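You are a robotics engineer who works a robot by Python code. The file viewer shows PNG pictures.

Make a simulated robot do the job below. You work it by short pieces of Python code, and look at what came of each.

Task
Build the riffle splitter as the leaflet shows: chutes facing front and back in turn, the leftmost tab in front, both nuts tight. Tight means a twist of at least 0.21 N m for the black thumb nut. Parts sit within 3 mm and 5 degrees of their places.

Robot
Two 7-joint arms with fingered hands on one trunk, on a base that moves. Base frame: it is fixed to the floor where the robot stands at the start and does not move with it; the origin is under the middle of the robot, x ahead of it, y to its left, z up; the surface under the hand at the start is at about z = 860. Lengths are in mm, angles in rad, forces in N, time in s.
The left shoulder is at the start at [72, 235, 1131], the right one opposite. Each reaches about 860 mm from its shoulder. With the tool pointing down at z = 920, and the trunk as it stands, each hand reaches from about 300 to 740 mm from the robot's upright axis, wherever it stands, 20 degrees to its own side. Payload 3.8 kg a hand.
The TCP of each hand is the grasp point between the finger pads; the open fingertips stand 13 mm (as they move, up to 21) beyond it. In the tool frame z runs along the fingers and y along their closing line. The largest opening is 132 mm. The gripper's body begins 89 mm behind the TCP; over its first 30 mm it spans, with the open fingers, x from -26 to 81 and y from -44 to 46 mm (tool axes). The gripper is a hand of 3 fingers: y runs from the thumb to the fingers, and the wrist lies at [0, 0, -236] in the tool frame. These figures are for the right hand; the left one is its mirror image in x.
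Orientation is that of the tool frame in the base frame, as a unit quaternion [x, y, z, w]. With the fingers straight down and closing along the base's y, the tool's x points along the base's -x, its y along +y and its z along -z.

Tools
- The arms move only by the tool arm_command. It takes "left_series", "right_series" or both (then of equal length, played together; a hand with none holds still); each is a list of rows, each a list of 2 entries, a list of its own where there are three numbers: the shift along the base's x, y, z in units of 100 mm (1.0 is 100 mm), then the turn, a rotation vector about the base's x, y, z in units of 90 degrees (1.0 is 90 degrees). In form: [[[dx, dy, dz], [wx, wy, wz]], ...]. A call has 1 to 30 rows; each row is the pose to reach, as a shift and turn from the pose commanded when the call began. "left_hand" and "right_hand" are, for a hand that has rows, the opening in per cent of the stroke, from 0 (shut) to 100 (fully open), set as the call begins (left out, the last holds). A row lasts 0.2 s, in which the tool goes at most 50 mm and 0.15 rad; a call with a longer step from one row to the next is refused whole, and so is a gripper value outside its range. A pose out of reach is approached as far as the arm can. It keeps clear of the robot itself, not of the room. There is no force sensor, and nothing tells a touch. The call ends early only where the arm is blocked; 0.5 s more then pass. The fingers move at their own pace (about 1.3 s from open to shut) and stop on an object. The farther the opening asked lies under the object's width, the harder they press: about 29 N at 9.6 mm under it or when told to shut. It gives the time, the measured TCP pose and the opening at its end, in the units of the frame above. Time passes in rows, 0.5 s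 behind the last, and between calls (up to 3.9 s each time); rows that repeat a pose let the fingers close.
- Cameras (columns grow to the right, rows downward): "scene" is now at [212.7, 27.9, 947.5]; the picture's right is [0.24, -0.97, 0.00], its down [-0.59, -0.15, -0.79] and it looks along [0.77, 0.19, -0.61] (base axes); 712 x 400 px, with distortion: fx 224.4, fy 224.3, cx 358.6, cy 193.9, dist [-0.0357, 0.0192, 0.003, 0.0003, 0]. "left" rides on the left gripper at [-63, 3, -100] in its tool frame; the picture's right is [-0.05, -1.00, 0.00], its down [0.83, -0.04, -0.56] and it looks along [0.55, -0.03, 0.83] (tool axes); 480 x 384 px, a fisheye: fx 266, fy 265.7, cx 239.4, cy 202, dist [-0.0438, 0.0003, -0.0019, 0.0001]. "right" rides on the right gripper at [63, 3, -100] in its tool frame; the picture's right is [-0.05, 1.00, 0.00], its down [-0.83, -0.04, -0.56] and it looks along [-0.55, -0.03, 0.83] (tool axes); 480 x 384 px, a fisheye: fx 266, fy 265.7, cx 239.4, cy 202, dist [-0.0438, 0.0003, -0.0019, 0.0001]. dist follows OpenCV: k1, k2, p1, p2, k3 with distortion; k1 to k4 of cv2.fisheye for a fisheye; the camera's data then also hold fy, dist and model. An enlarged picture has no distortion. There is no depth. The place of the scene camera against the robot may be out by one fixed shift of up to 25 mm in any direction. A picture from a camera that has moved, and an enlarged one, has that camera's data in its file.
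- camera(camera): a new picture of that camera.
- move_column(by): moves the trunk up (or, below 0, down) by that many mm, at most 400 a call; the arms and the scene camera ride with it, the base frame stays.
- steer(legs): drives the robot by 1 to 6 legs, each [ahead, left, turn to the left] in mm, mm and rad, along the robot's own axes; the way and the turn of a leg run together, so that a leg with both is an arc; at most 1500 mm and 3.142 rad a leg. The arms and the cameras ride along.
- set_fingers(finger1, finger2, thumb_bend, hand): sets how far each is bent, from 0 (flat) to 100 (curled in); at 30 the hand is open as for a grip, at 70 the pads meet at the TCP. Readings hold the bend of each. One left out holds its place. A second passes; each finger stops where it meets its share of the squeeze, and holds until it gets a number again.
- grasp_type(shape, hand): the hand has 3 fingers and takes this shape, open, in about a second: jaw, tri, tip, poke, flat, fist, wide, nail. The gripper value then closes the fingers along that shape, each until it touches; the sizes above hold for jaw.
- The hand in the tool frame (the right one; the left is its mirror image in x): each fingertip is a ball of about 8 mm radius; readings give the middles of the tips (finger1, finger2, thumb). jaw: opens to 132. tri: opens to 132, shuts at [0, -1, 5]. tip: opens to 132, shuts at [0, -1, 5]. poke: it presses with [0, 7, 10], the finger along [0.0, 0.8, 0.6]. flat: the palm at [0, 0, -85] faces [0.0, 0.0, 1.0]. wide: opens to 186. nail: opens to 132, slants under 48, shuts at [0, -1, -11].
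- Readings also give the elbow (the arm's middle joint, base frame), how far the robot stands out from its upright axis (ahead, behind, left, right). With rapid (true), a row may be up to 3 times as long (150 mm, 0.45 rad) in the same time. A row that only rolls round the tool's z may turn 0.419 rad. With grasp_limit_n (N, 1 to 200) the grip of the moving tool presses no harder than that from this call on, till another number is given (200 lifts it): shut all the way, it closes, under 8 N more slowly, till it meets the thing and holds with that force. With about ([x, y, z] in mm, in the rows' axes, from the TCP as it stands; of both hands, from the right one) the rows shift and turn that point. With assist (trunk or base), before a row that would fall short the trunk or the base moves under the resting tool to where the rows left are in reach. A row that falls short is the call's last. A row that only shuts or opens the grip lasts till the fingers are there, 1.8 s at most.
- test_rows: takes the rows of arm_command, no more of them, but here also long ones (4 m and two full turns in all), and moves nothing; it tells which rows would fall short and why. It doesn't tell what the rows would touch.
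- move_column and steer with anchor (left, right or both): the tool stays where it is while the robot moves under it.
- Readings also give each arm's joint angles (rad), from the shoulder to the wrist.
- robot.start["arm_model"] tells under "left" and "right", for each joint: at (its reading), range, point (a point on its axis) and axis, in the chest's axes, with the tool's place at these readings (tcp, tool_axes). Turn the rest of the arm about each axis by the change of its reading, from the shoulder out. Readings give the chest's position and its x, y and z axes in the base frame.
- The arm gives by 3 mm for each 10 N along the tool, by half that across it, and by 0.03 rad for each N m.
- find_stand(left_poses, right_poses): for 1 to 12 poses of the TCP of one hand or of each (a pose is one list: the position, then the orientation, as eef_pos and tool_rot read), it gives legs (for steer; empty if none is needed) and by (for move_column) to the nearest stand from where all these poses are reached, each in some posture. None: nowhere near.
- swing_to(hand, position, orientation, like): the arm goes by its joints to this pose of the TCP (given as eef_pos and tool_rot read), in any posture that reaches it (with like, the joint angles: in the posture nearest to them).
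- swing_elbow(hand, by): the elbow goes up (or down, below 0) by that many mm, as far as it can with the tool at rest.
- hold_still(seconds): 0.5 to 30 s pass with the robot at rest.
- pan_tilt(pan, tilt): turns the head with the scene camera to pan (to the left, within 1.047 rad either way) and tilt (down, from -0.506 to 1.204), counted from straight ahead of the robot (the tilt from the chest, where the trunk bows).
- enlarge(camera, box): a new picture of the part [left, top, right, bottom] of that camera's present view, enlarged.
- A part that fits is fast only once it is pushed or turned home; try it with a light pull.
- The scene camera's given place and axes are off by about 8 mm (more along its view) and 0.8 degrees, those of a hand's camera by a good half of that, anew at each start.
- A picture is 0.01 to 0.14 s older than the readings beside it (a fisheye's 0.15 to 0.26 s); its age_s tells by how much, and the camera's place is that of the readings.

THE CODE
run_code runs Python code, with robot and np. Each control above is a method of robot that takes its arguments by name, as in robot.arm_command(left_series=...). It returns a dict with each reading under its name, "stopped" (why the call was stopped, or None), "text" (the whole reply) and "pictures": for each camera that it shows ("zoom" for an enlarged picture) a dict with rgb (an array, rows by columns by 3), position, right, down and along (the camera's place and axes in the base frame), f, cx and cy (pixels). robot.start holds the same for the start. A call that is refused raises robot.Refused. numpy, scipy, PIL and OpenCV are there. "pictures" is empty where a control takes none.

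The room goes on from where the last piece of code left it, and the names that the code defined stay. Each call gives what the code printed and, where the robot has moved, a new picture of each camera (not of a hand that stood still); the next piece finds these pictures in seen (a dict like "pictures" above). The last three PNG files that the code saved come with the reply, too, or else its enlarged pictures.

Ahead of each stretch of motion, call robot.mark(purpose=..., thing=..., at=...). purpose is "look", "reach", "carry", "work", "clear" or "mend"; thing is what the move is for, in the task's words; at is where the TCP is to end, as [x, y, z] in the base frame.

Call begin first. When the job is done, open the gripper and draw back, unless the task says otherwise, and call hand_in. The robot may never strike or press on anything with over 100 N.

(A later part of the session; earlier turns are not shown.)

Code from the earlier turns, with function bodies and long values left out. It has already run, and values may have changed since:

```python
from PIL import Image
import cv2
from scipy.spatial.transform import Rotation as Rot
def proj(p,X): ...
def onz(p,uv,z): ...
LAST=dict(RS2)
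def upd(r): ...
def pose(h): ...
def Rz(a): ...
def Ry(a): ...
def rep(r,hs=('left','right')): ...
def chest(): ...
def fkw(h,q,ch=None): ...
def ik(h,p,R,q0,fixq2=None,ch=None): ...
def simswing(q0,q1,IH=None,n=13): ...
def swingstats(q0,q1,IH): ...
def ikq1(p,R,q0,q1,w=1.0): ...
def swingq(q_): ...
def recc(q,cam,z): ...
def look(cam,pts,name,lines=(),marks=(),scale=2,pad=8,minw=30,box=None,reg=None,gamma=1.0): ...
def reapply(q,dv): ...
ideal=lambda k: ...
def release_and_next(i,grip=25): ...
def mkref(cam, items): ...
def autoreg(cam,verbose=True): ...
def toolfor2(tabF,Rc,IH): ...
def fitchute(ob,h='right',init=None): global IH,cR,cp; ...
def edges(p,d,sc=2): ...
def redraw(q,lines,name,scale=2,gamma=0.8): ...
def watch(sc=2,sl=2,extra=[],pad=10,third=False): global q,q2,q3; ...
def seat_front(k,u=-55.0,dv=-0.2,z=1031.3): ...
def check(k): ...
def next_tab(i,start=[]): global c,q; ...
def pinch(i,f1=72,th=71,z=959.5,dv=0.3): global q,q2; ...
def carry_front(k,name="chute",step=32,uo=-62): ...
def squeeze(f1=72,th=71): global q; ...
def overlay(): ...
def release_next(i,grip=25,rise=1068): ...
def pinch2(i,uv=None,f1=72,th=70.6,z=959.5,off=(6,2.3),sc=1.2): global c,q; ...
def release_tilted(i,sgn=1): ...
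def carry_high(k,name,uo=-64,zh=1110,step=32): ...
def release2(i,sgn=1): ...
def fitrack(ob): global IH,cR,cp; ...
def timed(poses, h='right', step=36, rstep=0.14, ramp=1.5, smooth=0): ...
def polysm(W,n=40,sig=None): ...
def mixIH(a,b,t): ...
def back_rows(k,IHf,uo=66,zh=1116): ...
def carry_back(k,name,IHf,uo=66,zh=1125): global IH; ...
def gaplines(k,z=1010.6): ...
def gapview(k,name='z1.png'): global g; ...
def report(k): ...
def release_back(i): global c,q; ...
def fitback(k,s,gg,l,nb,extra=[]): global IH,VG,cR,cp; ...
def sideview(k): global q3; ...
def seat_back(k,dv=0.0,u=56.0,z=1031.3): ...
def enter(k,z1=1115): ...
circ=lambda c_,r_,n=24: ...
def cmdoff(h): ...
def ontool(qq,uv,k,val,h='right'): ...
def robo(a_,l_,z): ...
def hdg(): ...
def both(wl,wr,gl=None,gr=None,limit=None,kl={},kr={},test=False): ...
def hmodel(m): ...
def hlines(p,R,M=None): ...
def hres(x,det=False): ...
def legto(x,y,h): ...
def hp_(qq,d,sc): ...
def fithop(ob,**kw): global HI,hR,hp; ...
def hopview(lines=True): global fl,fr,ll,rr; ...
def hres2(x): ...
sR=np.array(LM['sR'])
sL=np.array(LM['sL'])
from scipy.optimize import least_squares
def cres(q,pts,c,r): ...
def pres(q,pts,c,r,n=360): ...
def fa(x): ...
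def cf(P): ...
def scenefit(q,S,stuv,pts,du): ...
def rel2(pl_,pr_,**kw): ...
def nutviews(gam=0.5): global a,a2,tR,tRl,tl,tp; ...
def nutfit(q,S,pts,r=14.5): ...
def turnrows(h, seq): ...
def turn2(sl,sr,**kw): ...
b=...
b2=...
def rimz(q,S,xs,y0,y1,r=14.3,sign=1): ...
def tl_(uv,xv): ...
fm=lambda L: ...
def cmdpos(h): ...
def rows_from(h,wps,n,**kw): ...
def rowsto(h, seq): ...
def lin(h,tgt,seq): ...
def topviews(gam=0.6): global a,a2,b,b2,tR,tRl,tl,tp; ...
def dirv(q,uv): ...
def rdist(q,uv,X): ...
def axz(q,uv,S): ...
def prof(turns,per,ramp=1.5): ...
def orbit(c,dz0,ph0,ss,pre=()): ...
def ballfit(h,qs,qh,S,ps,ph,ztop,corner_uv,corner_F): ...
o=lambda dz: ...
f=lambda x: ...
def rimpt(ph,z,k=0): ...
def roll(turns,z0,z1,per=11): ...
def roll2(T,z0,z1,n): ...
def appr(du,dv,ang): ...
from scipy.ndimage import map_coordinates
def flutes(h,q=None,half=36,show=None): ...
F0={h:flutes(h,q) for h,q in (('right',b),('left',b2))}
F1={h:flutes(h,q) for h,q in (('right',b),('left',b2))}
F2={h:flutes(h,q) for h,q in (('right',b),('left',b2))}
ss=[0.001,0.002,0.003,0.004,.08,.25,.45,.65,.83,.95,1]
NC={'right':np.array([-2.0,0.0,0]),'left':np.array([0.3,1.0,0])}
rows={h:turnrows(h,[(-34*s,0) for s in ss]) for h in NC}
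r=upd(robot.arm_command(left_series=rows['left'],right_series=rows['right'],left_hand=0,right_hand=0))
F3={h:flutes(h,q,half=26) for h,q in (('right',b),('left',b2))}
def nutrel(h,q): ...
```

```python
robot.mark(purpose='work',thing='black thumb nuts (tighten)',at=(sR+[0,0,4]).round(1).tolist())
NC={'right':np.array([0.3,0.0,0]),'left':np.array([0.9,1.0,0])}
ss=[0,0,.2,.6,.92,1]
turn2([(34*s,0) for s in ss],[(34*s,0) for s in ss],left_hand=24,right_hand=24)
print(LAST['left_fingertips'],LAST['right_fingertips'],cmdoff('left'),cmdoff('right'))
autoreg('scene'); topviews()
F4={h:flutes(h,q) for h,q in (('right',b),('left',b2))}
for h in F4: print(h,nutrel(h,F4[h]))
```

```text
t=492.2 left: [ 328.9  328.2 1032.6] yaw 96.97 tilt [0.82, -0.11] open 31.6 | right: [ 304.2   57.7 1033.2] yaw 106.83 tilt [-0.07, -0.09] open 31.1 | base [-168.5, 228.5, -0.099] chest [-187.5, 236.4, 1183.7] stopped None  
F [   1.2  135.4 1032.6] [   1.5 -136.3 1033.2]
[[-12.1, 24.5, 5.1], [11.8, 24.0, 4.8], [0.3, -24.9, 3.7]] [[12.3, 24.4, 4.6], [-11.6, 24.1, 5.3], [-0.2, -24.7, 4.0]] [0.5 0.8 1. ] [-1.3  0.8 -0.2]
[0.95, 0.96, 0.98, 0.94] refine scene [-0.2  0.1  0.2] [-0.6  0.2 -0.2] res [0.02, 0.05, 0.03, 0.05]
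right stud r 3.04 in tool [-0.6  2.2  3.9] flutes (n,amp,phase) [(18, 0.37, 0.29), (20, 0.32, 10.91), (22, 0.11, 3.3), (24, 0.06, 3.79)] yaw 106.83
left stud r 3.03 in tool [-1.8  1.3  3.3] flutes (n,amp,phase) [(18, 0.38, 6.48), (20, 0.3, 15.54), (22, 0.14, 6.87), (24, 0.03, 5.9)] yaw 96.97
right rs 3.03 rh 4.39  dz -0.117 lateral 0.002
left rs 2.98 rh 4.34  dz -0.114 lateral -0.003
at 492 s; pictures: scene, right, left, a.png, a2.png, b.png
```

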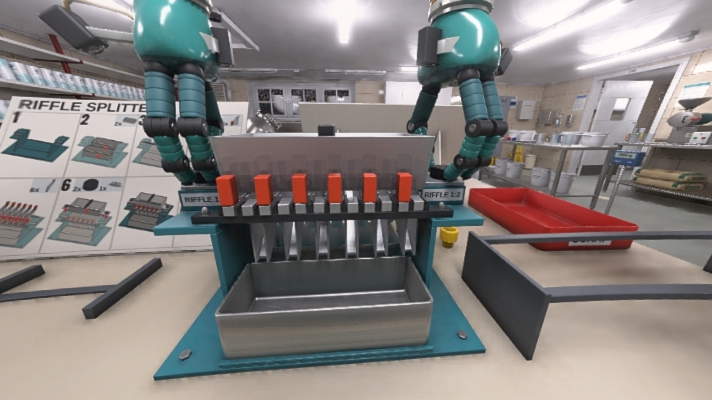

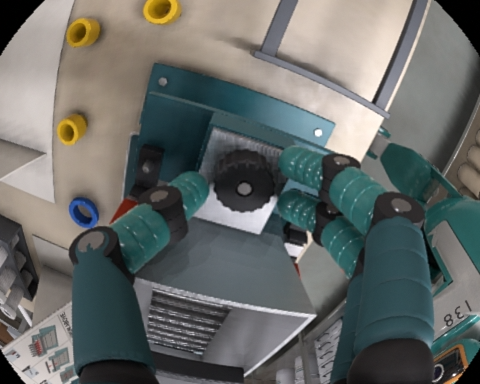

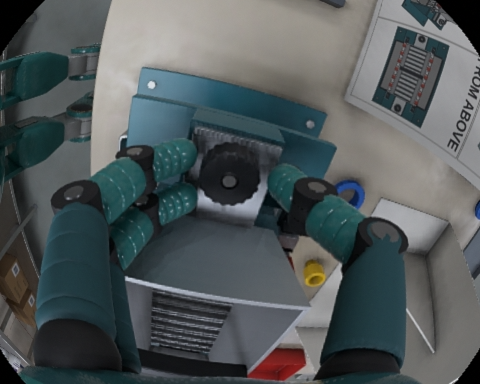

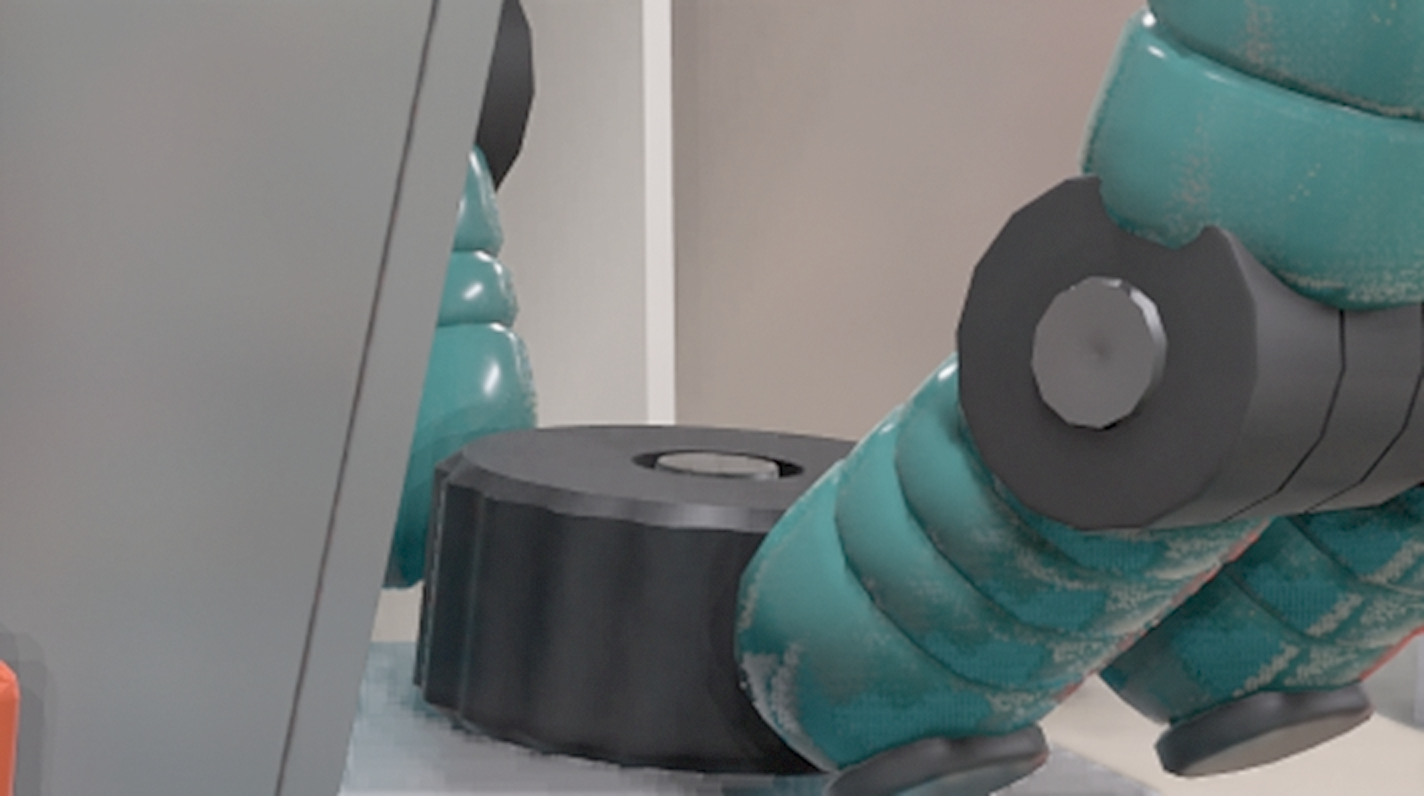

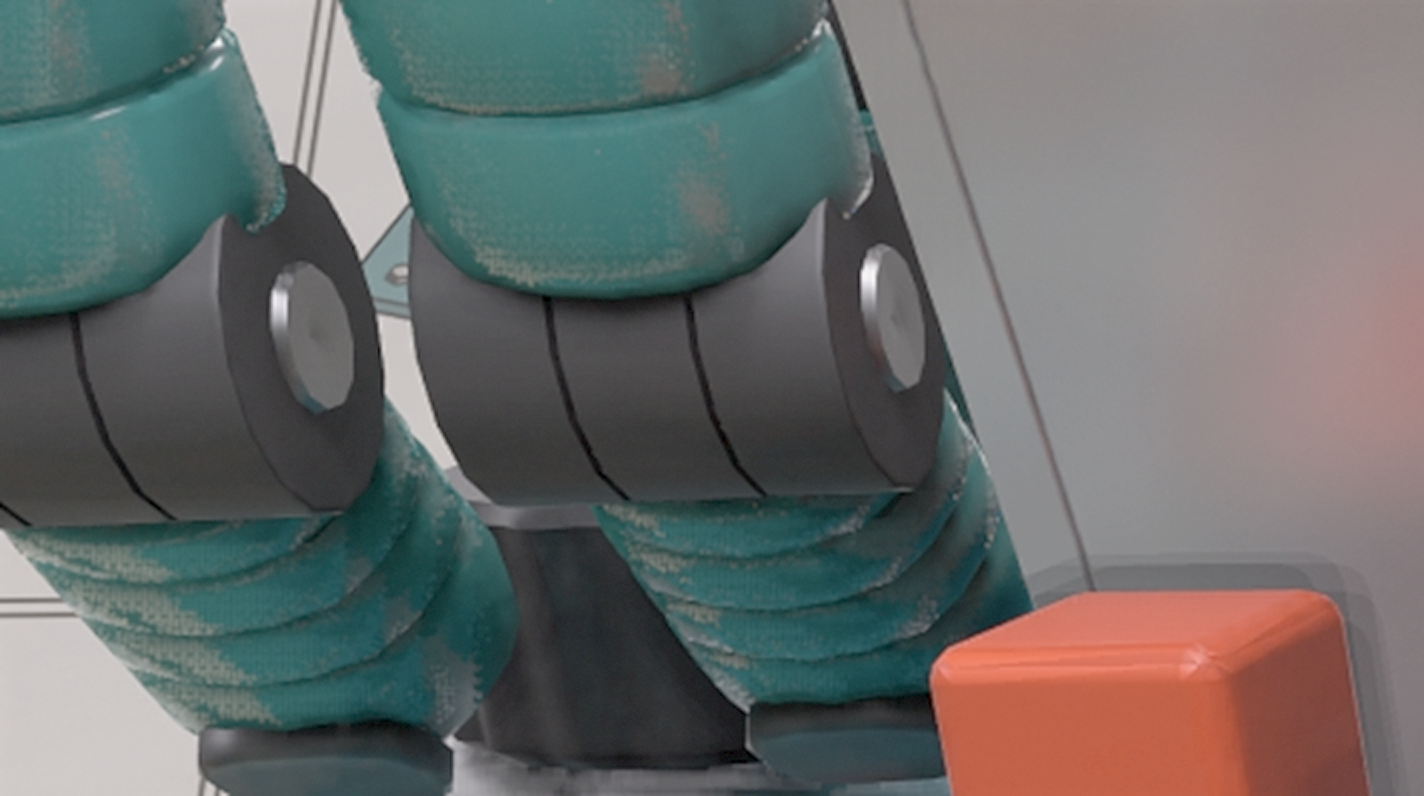

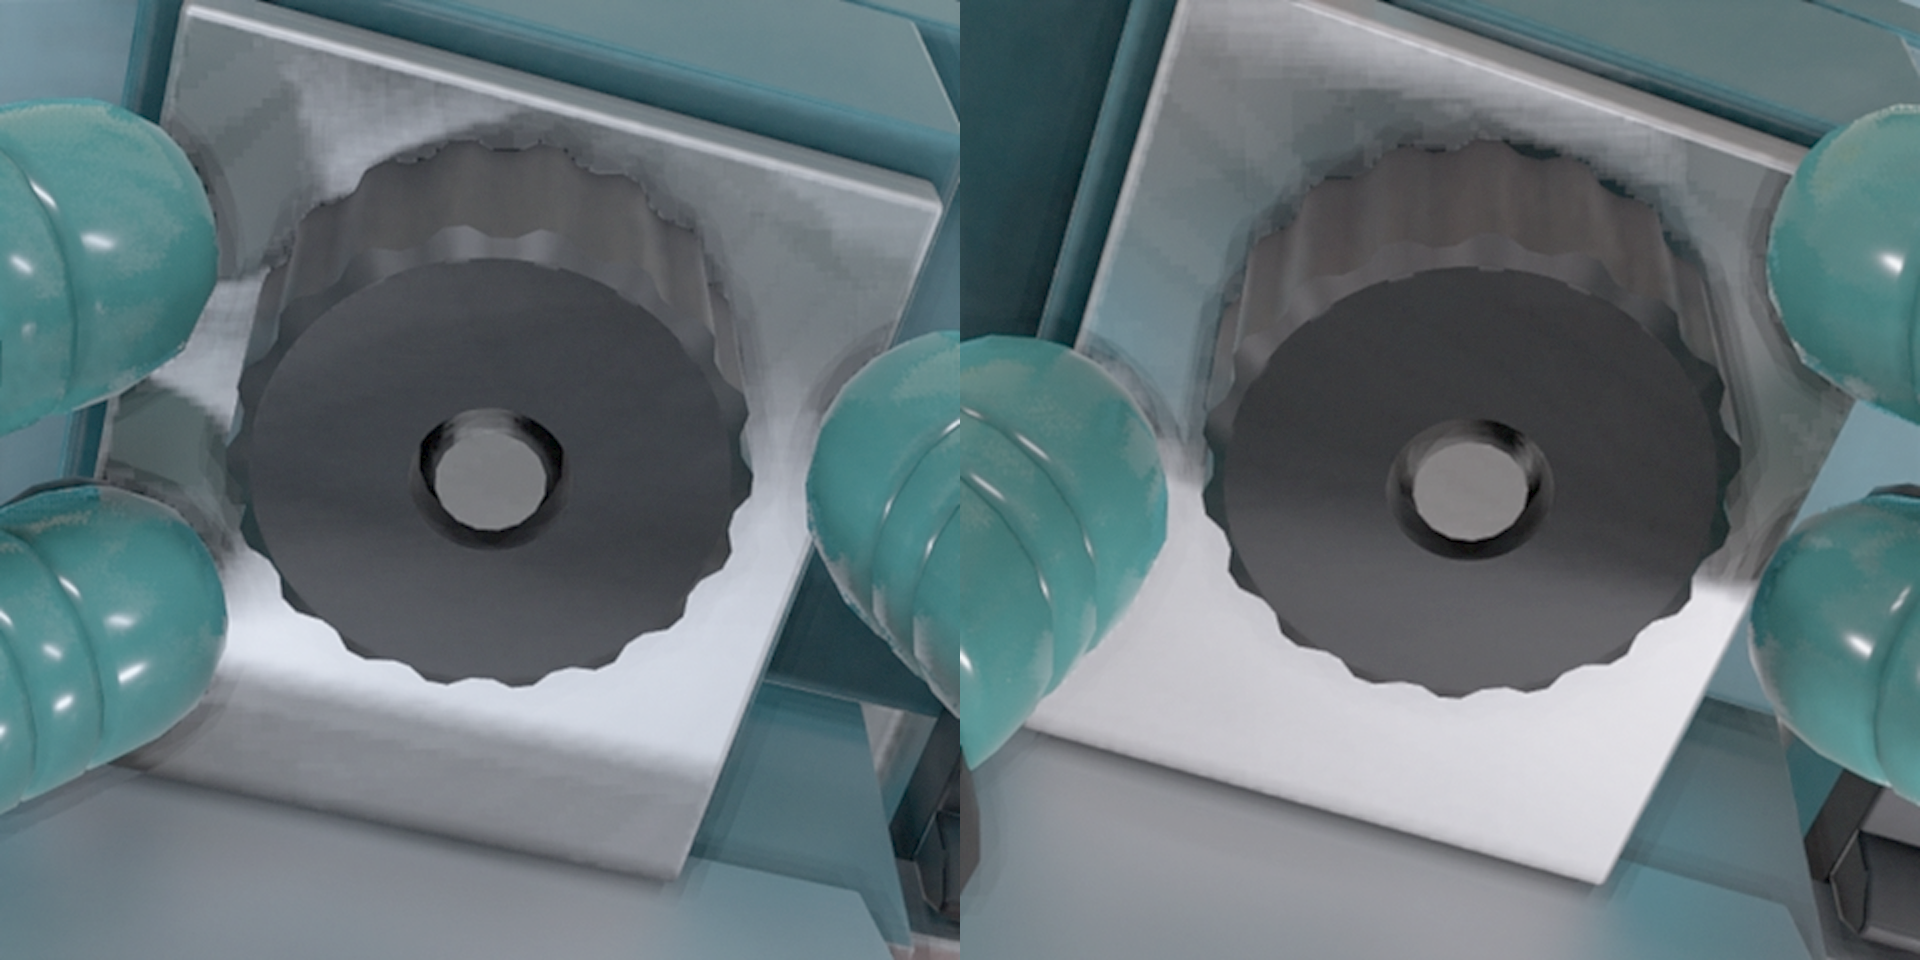

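```python
robot.mark(purpose='work',thing='black thumb nuts (tighten)',at=(sR+[0,0,4]).round(1).tolist())
ss=[0.001,0.002,0.003,0.004,.1,.3,.55,.78,.94,1]
turn2([(-26*s,0) for s in ss],[(-26*s,0) for s in ss],left_hand=0,right_hand=0)
print(LAST['left_fingertips'],LAST['right_fingertips'],cmdoff('left'),cmdoff('right'))
autoreg('scene'); topviews()
F5={h:flutes(h,q,half=26) for h,q in (('right',b),('left',b2))}
```

```text
t=495.4 left: [ 329.2  325.7 1031.9] yaw 71.20 tilt [0.27, -0.37] open 18.1 | right: [ 303.7   54.8 1033. ] yaw 81.40 tilt [0.01, 0.16] open 19.9 | base [-168.5, 228.5, -0.099] chest [-187.5, 233.8, 1183.6] stopped None  
F [   1.7  132.9 1031.9] [   1.3 -139.2 1033. ]
[[-12.0, 19.0, 5.6], [12.8, 15.0, 3.8], [0.4, -16.0, 4.1]] [[11.9, 14.6, 4.8], [-11.6, 17.0, 4.3], [-0.3, -18.9, 4.2]] [0.9 3.1 2. ] [-0.8  3.6  0.1]
[0.96, 0.96, 0.99, 0.99] refine scene [-0.2  0.   0.2] [-0.6  0.2  0.1] res [0.05, 0.05, 0.07, 0.05]
right stud r 3.03 in tool [-3.5  0.7  3.7] flutes (n,amp,phase) [(18, 0.36, 18.0), (20, 0.32, 6.16), (22, 0.22, 13.17), (24, 0.1, 4.78)] yaw 81.4
left stud r 3.05 in tool [-2.9  2.2  2.6] flutes (n,amp,phase) [(18, 0.38, 3.64), (20, 0.38, 10.38), (22, 0.28, 15.73), (24, 0.12, 4.73)] yaw 71.2
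at 495 s; pictures: scene, right, left, a.png, a2.png, b.png
```

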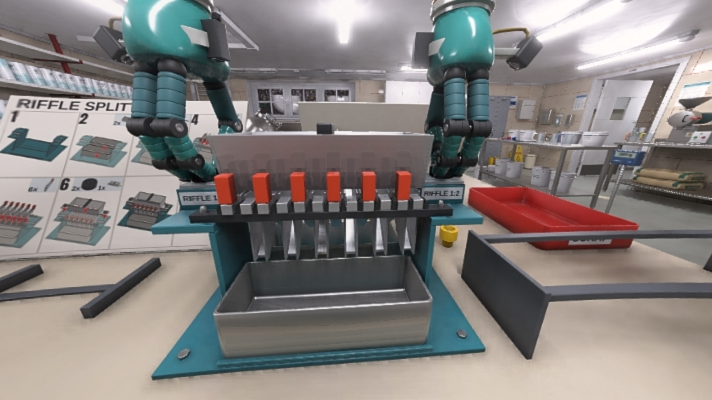

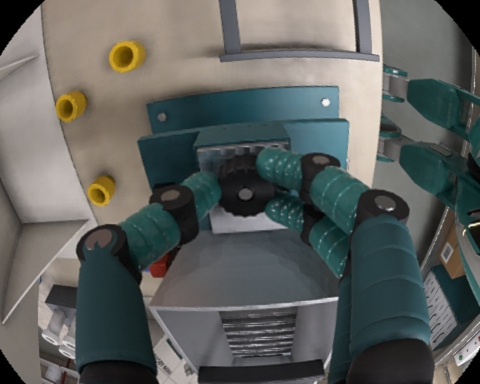

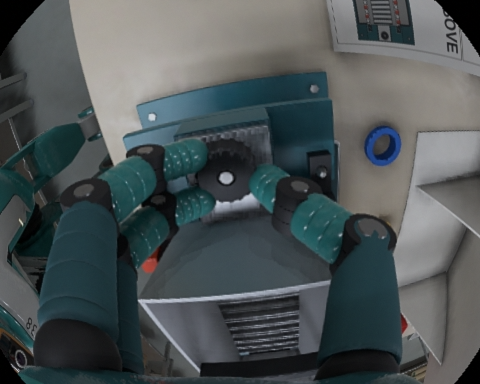

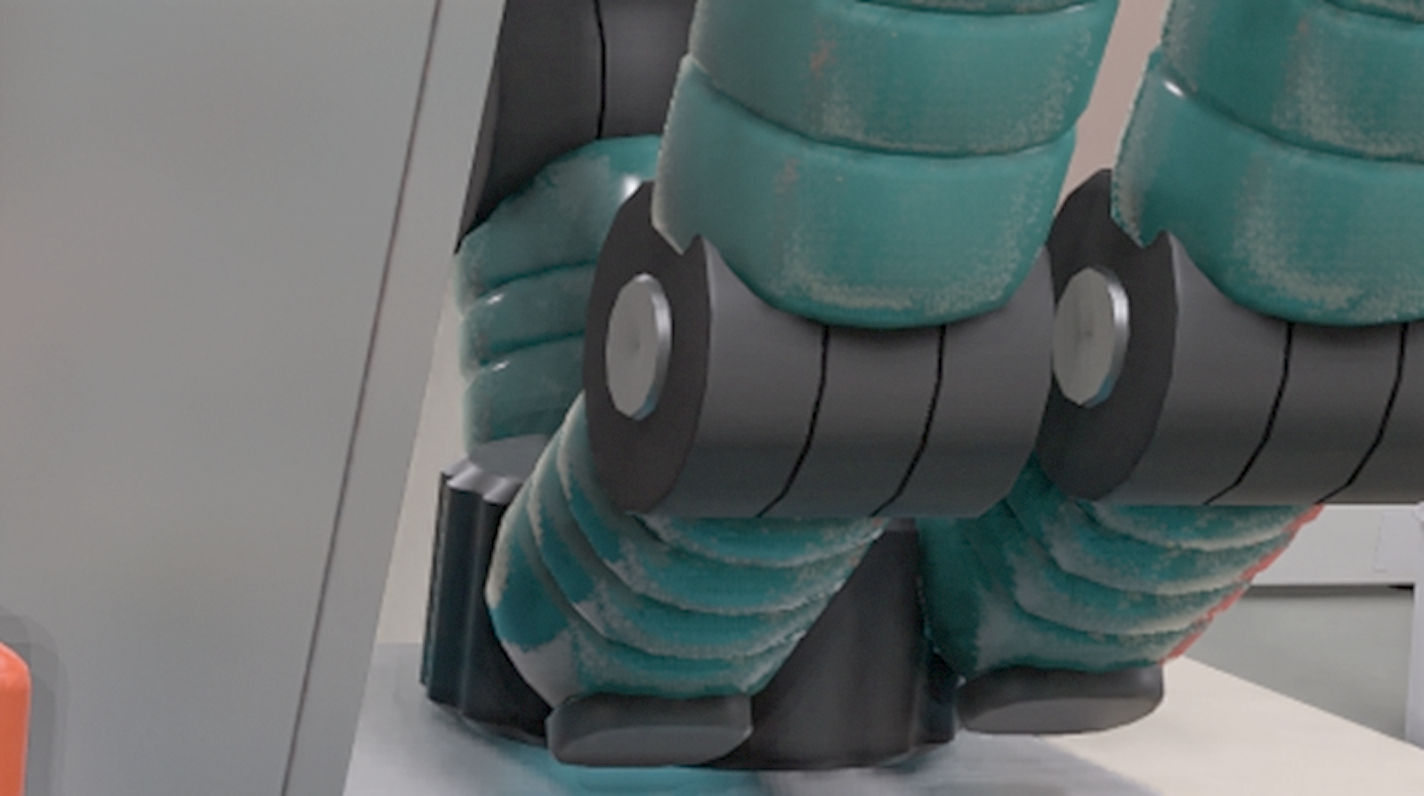

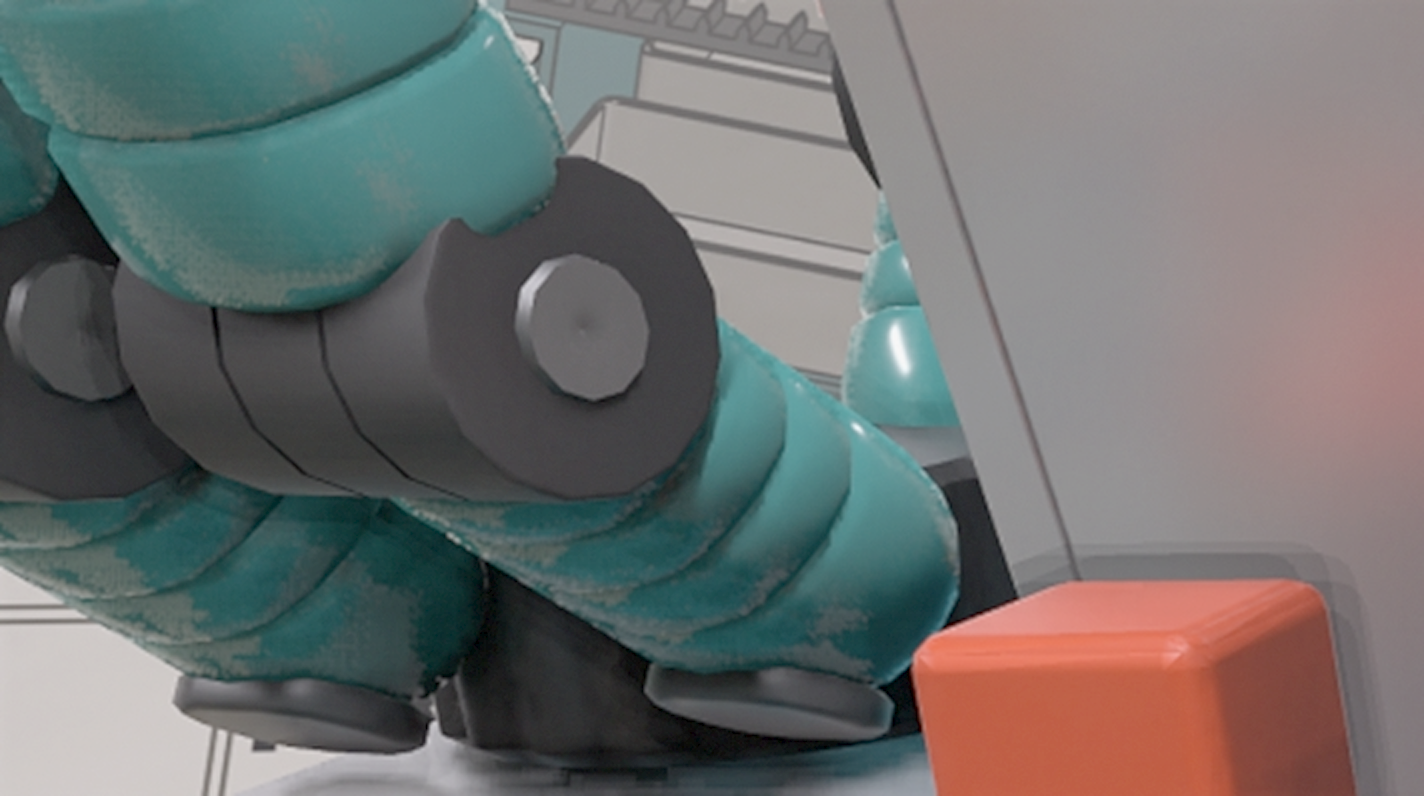

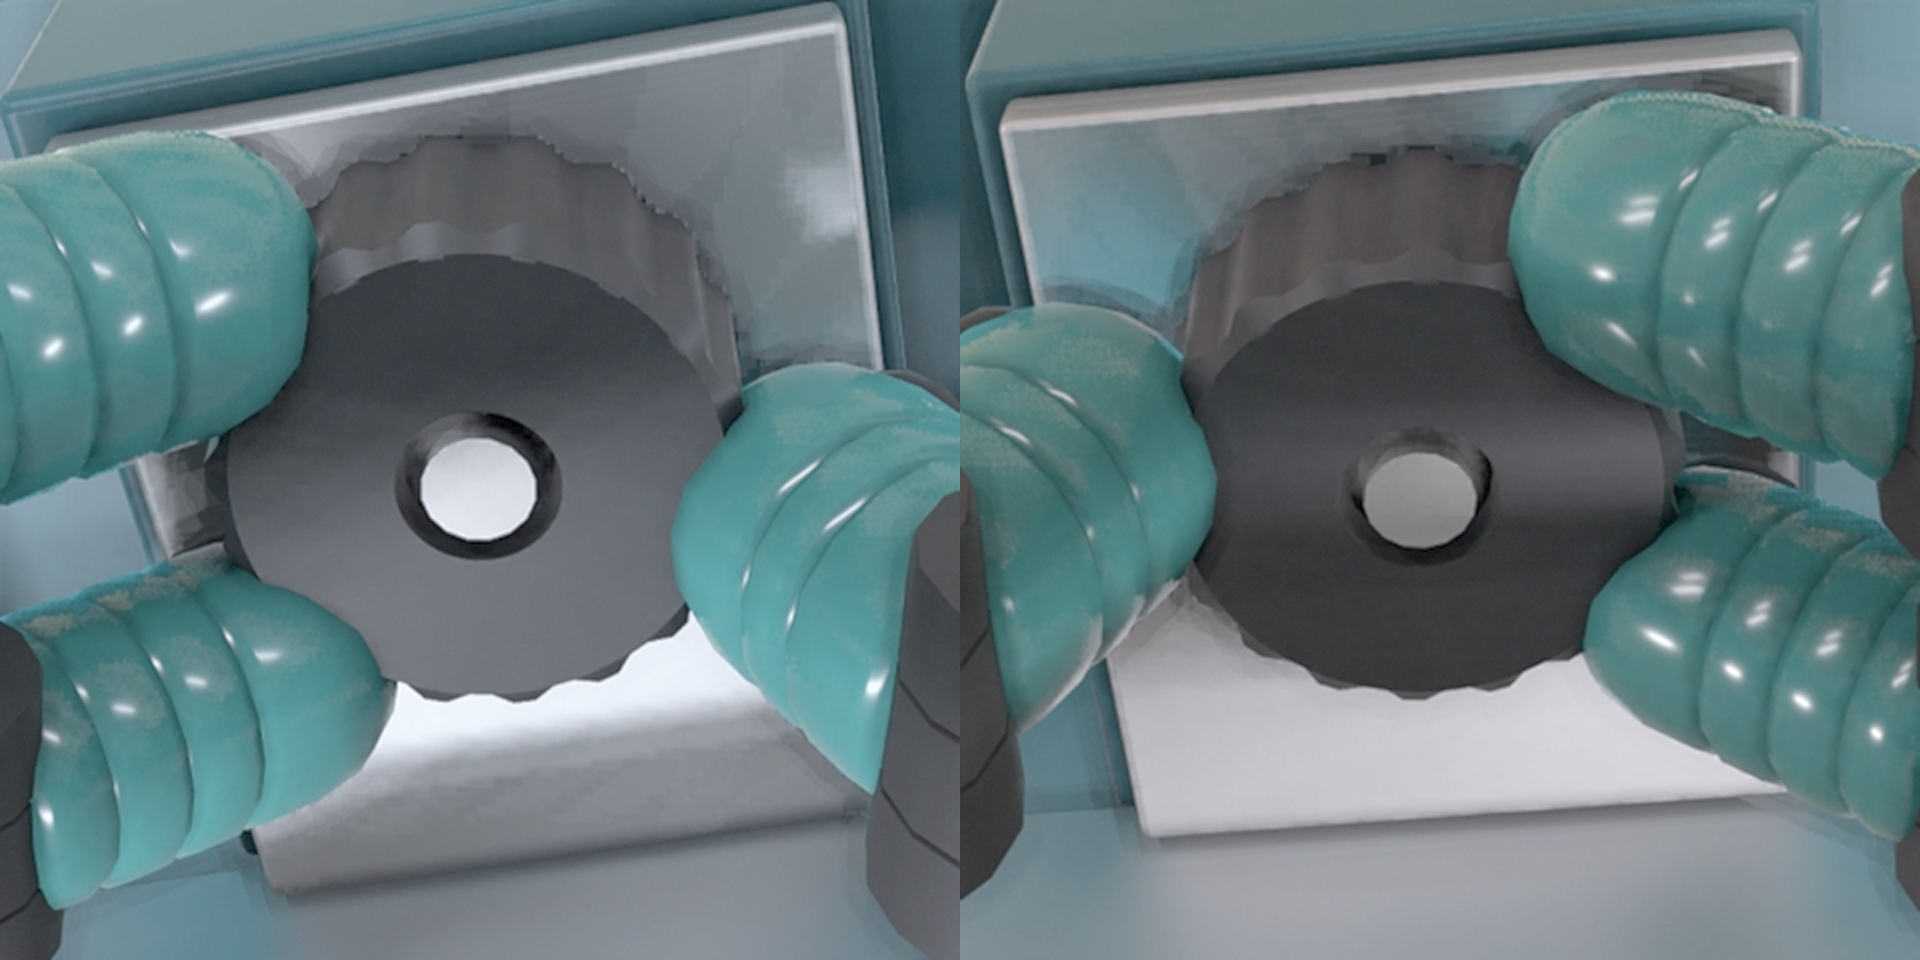

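```python
PT={'right':[((127,57),872),((70,106),872),((101,190),872),((163,118),868),((326,103),868),((224,56),930),((155,305),1066),((335,298),1066),((199,148),1015),((289,142),1015),((205,370),1078),((320,365),1078),((345,122),1000)],
    'left':[((382,146),866),((152,116),868),((314,89),868),((335,50),862),((385,34),862),((141,299),1066),((330,283),1066),((270,128),1015),((330,102),1000),((205,365),1078),((325,358),1078),((127,137),1000),((319,173),1012)]}
def shots(h): return [robot.enlarge(camera=h,box=[int(min(max(u-20,0),440)),int(min(max(v-20,0),344)),int(min(max(u-20,0),440))+40,int(min(max(v-20,0),344))+40])['pictures']['zoom'] for (u,v),z in PT[h]]
S0={h:shots(h) for h in PT}; P0_={h:pose(h) for h in PT}
robot.mark(purpose='clear',thing='black thumb nuts',at=(sR+[0,0,4]).round(1).tolist())
rel2([(0,0,0)],[(0,0,0)],left_hand=26,right_hand=26)
S1={h:shots(h) for h in PT}
def springback(h,A,B,tp_,tR_):
    ob=[]
    for ((u,v),z),q0,q1 in zip(PT[h],A,B):
        g0,g1=[cv2.GaussianBlur(cv2.cvtColor(q['rgb'].astype(np.uint8),cv2.COLOR_RGB2GRAY),(0,0),1.5) for q in (q0,q1)]
        H,W=g0.shape; cx,cy=W//2,H//2; w=90
        m=cv2.matchTemplate(g1,g0[cy-w:cy+w+1,cx-w:cx+w+1],cv2.TM_CCOEFF_NORMED); _,mx,_,(x,y)=cv2.minMaxLoc(m)
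        if mx<0.85 or not(0<x<m.shape[1]-1 and 0<y<m.shape[0]-1): continue
        dx=0.5*(m[y,x-1]-m[y,x+1])/(m[y,x-1]-2*m[y,x]+m[y,x+1]); dy=0.5*(m[y-1,x]-m[y+1,x])/(m[y-1,x]-2*m[y,x]+m[y+1,x])
        ob.append((q0,onz(q0,(cx,cy),z),np.array([x+dx+w,y+dy+w])))
    def f(x):
        Rm=Rot.from_rotvec(x[3:]).as_matrix()
        return np.concatenate([proj(q,np.array([tp_+Rm.T@(X-tp_-x[:3])]))[0]-uv for q,X,uv in ob])
    s=least_squares(f,np.zeros(6),loss='soft_l1',f_scale=1.0,x_scale=[1,1,1,.01,.01,.01])
    print(h,len(ob),'shift in tool',(s.x[:3]@tR_).round(2),'turn deg (base)',np.degrees(s.x[3:]).round(3),'res px',np.round(np.hypot(*s.fun.reshape(-1,2).T),1))
for h in PT: springback(h,S0[h],S1[h],*P0_[h])
autoreg('scene'); topviews()
F6={h:flutes(h,q,half=26) for h,q in (('right',b),('left',b2))}
```

```text
t=496.6 left: [ 329.6  328.7 1032.7] yaw 70.94 tilt [0.36, -0.31] open 34.8 | right: [ 301.6   59.2 1033.8] yaw 80.92 tilt [-0.07, 0.09] open 34.5 | base [-168.5, 228.6, -0.099] chest [-186.9, 234.4, 1183.2] stopped None  
F [   1.8  135.9 1032.7] [  -1.2 -135.  1033.8]
right 11 shift in tool [-34.7  -0.6 -22.8] turn deg (base) [-0.4  0.2 -0.8] res px [ 5.4  5.2  5.   3.2 22.2  7.6 97.6 13.5 22.4 31.8 31.1]
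left 10 shift in tool [-0.8  2.1 -0.8] turn deg (base) [ 0.6 -0.1  0.3] res px [ 5.7 12.4 15.  20.2 21.7  0.5 70.9 30.  29.8  9.3]
[0.96, 0.92, 0.97, 0.94] refine scene [-0.2  0.   0.2] [-0.6  0.4 -0.1] res [0.05, 0.08, 0.09, 0.09]
right stud r 3.07 in tool [ 0.5 -1.1  4.5] flutes (n,amp,phase) [(18, 0.4, 19.13), (20, 0.35, 7.07), (22, 0.25, 13.42), (24, 0.12, 3.47)] yaw 80.92
left stud r 3.02 in tool [2.2 1.5 3.4] flutes (n,amp,phase) [(18, 0.37, 3.72), (20, 0.35, 10.51), (22, 0.24, 15.86), (24, 0.08, 4.77)] yaw 70.94
at 497 s; pictures: scene, right, left, a.png, a2.png, b.png
```

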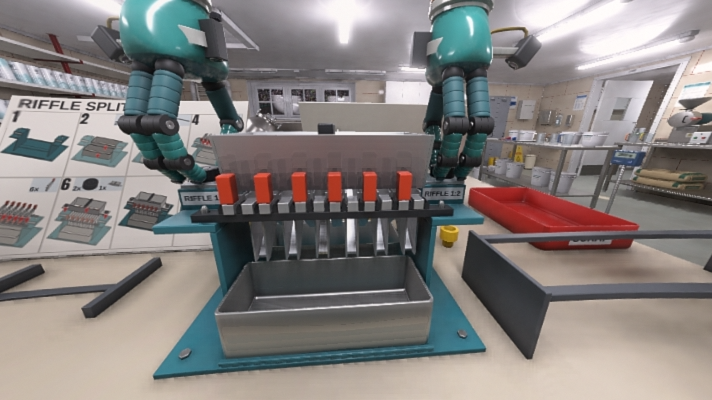

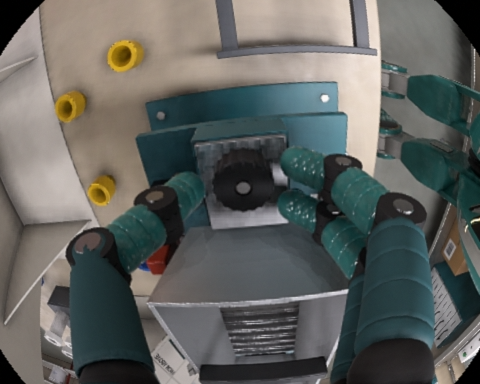

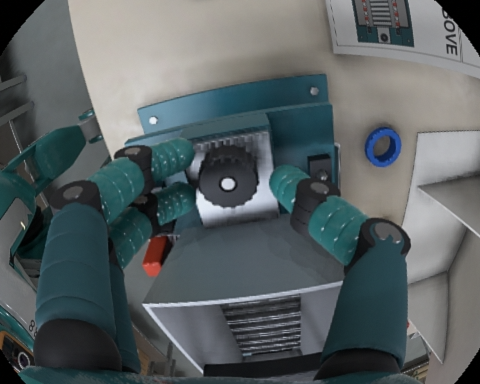

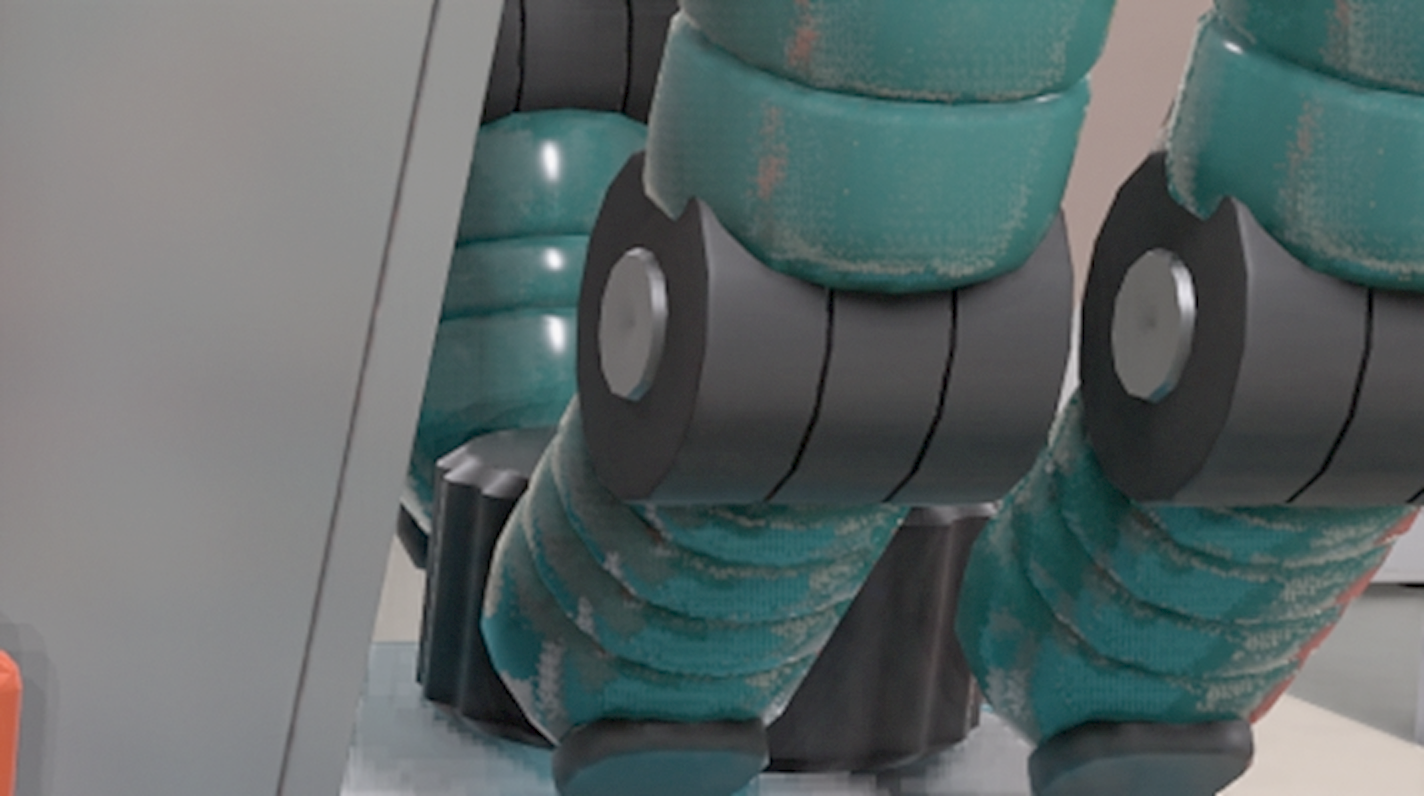

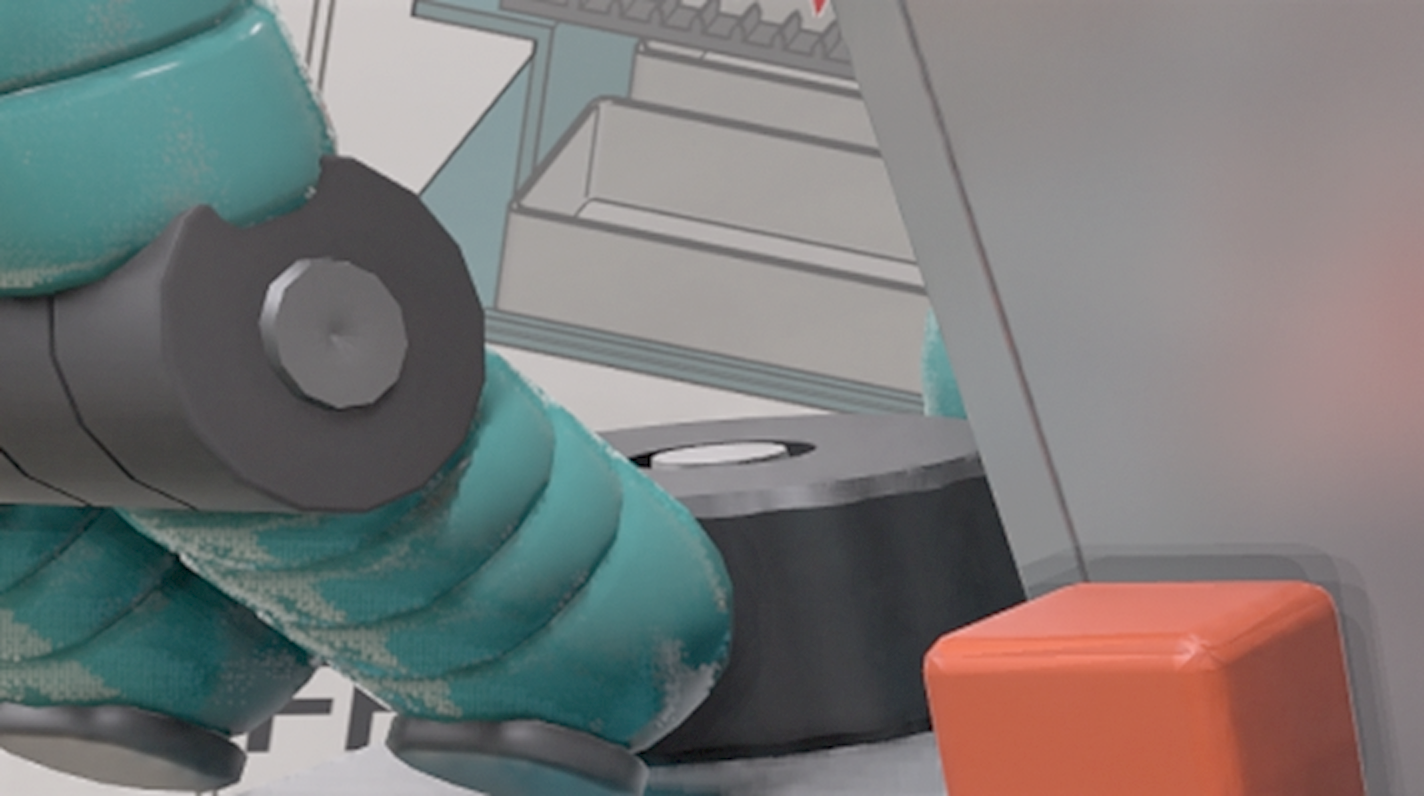

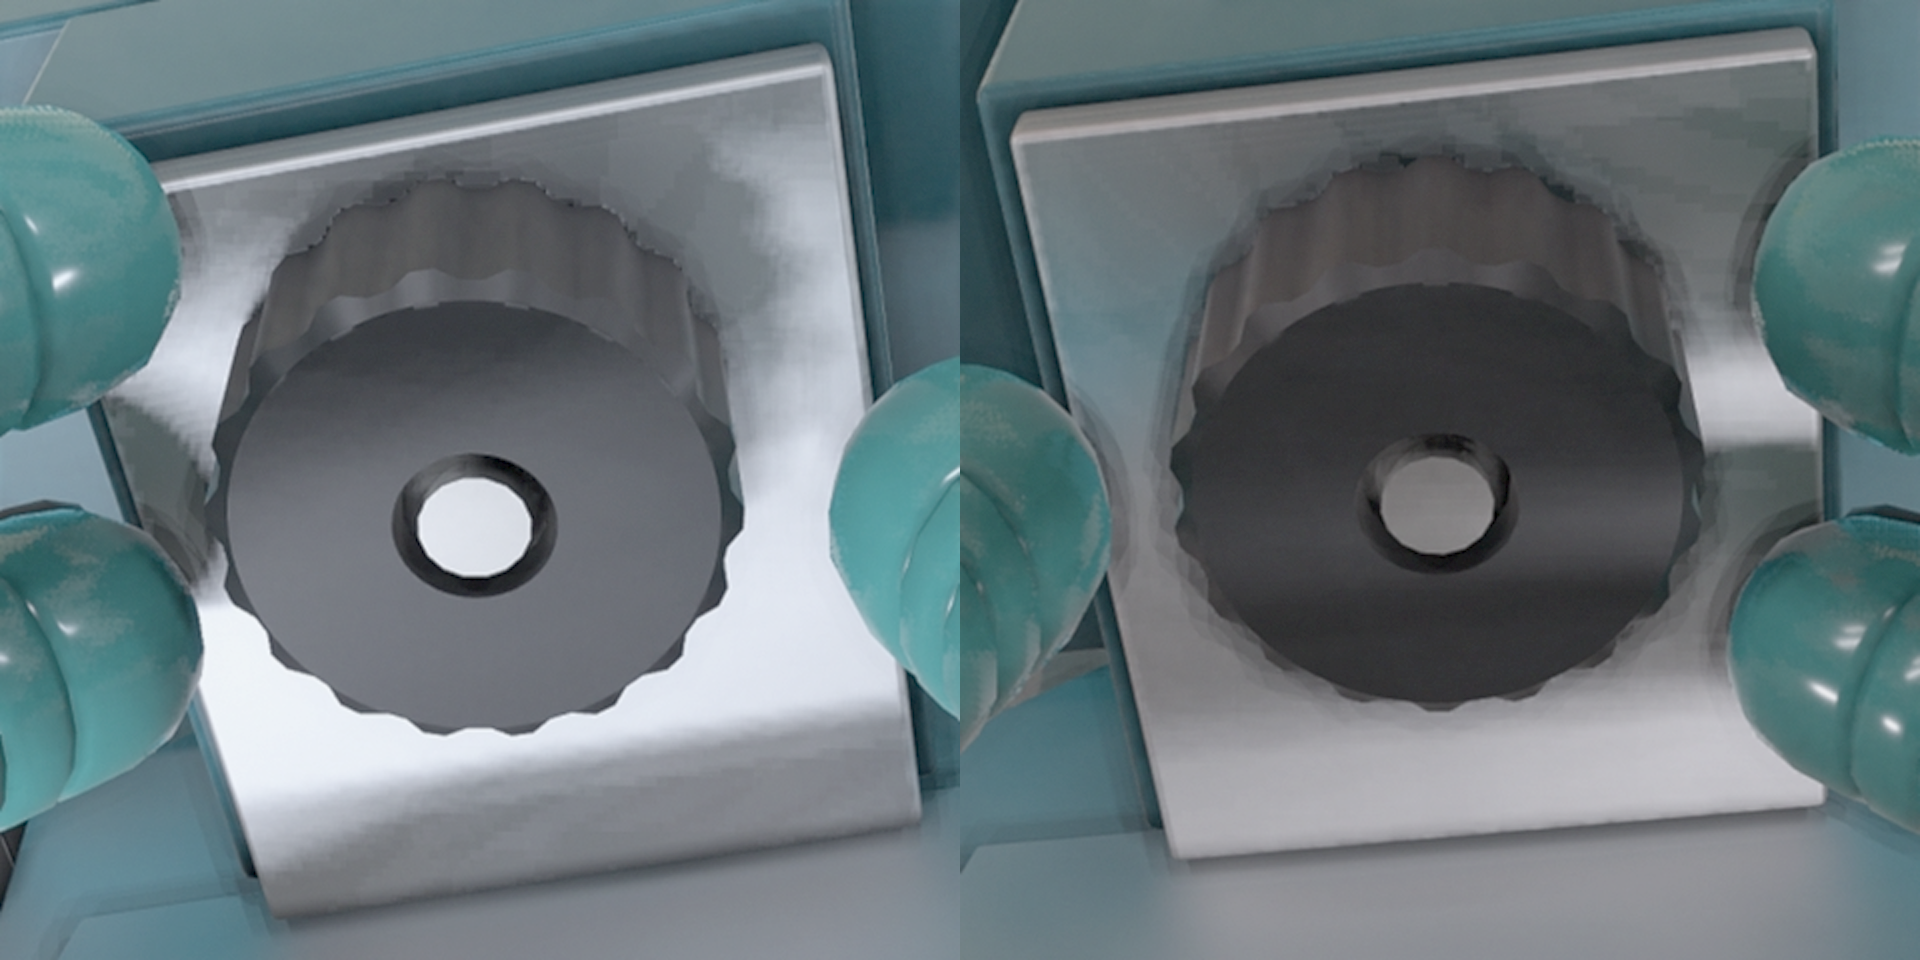

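```python
rowsim=[]
for h in PT:
    for S_ in (S0,S1):
        rowsim.append(np.hstack([cv2.resize(q['rgb'].astype(np.uint8),(148,148),interpolation=cv2.INTER_AREA) for q in S_[h]]))
Image.fromarray(np.vstack(rowsim)).save('c.png')
q=S0['right'][0]; print({k:(v if k!='rgb' else v.shape) for k,v in q.items()}); q=S1['right'][0]; print({k:(v if k!='rgb' else v.shape) for k,v in q.items()})
```

```text
{'position': array([ 291.4,   -5.7, 1132.6]), 'right': array([-1. ,  0.2,  0. ]), 'down': array([0.2, 0.8, 0.6]), 'along': array([ 0.1,  0.5, -0.8]), 'f': 1634.9, 'cx': 1115.5, 'cy': 1368.0, 'age_s': 0.208, 'rgb': (480, 480, 3)}
{'position': array([ 289.3,   -2.8, 1133.9]), 'right': array([-1. ,  0.2, -0. ]), 'down': array([0.2, 0.8, 0.6]), 'along': array([ 0.1,  0.5, -0.8]), 'f': 1634.9, 'cx': 1115.5, 'cy': 1368.0, 'age_s': 0.208, 'rgb': (480, 480, 3)}
at 497 s; pictures: c.png
```

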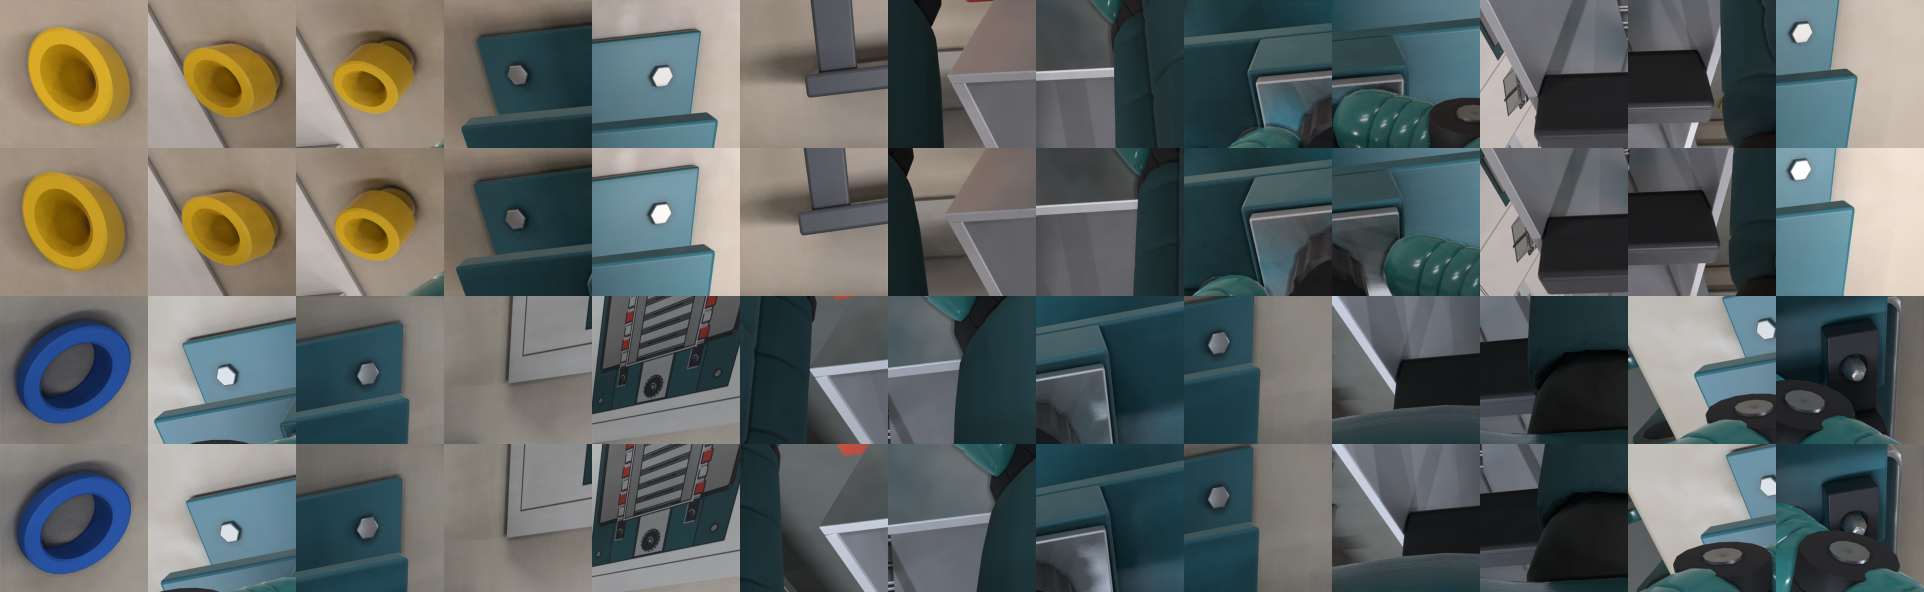

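```python
def springback(h,A,B,tp_,tR_,use):
    ob=[]
    for i in use:
        (u,v),z=PT[h][i]; q0,q1=A[i],B[i]
        g0,g1=[cv2.GaussianBlur(cv2.cvtColor(q['rgb'].astype(np.uint8),cv2.COLOR_RGB2GRAY),(0,0),1.5) for q in (q0,q1)]
        H,W=g0.shape; cx,cy=W//2,H//2; w=100 if z<900 else 50
        m=cv2.matchTemplate(g1,g0[cy-w:cy+w+1,cx-w:cx+w+1],cv2.TM_CCOEFF_NORMED); _,mx,_,(x,y)=cv2.minMaxLoc(m)
        if mx<0.8 or not(0<x<m.shape[1]-1 and 0<y<m.shape[0]-1): continue
        dx=0.5*(m[y,x-1]-m[y,x+1])/(m[y,x-1]-2*m[y,x]+m[y,x+1]); dy=0.5*(m[y-1,x]-m[y+1,x])/(m[y-1,x]-2*m[y,x]+m[y+1,x])
        ob.append((q0,onz(q0,(cx,cy),z),np.array([x+dx+w,y+dy+w])))
    def f(x):
        Rm=Rot.from_rotvec(x[3:]).as_matrix()
        return np.concatenate([proj(q,tp_+Rm.T@(X-tp_-x[:3]))-uv for q,X,uv in ob])
    s=least_squares(f,np.zeros(6),loss='soft_l1',f_scale=0.7,x_scale=[1,1,1,.01,.01,.01])
    print(h,len(ob),'shift in tool',np.round(s.x[:3]@tR_,2).tolist(),'turn deg (base)',np.degrees(s.x[3:]).round(3).tolist(),'res px',np.round(np.hypot(*s.fun.reshape(-1,2).T),1))
springback('right',S0['right'],S1['right'],*P0_['right'],[0,1,2,3,4,5,6,8,12])
springback('left',S0['left'],S1['left'],*P0_['left'],[0,1,2,3,4,5,7,8,11,12])
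```

```text
right 8 shift in tool [-2.78, 0.77, -0.51] turn deg (base) [0.1, 0.023, -0.926] res px [0.9 0.5 0.6 0.6 0.6 1.4 1.9 2. ]
left 10 shift in tool [-3.12, 0.96, -0.19] turn deg (base) [0.057, -0.103, -0.588] res px [  0.2   2.    0.9   0.8   6.6   0.3   1.6   3.  113.9   5.6]
at 497 s; pictures: none, as the robot has not moved
```

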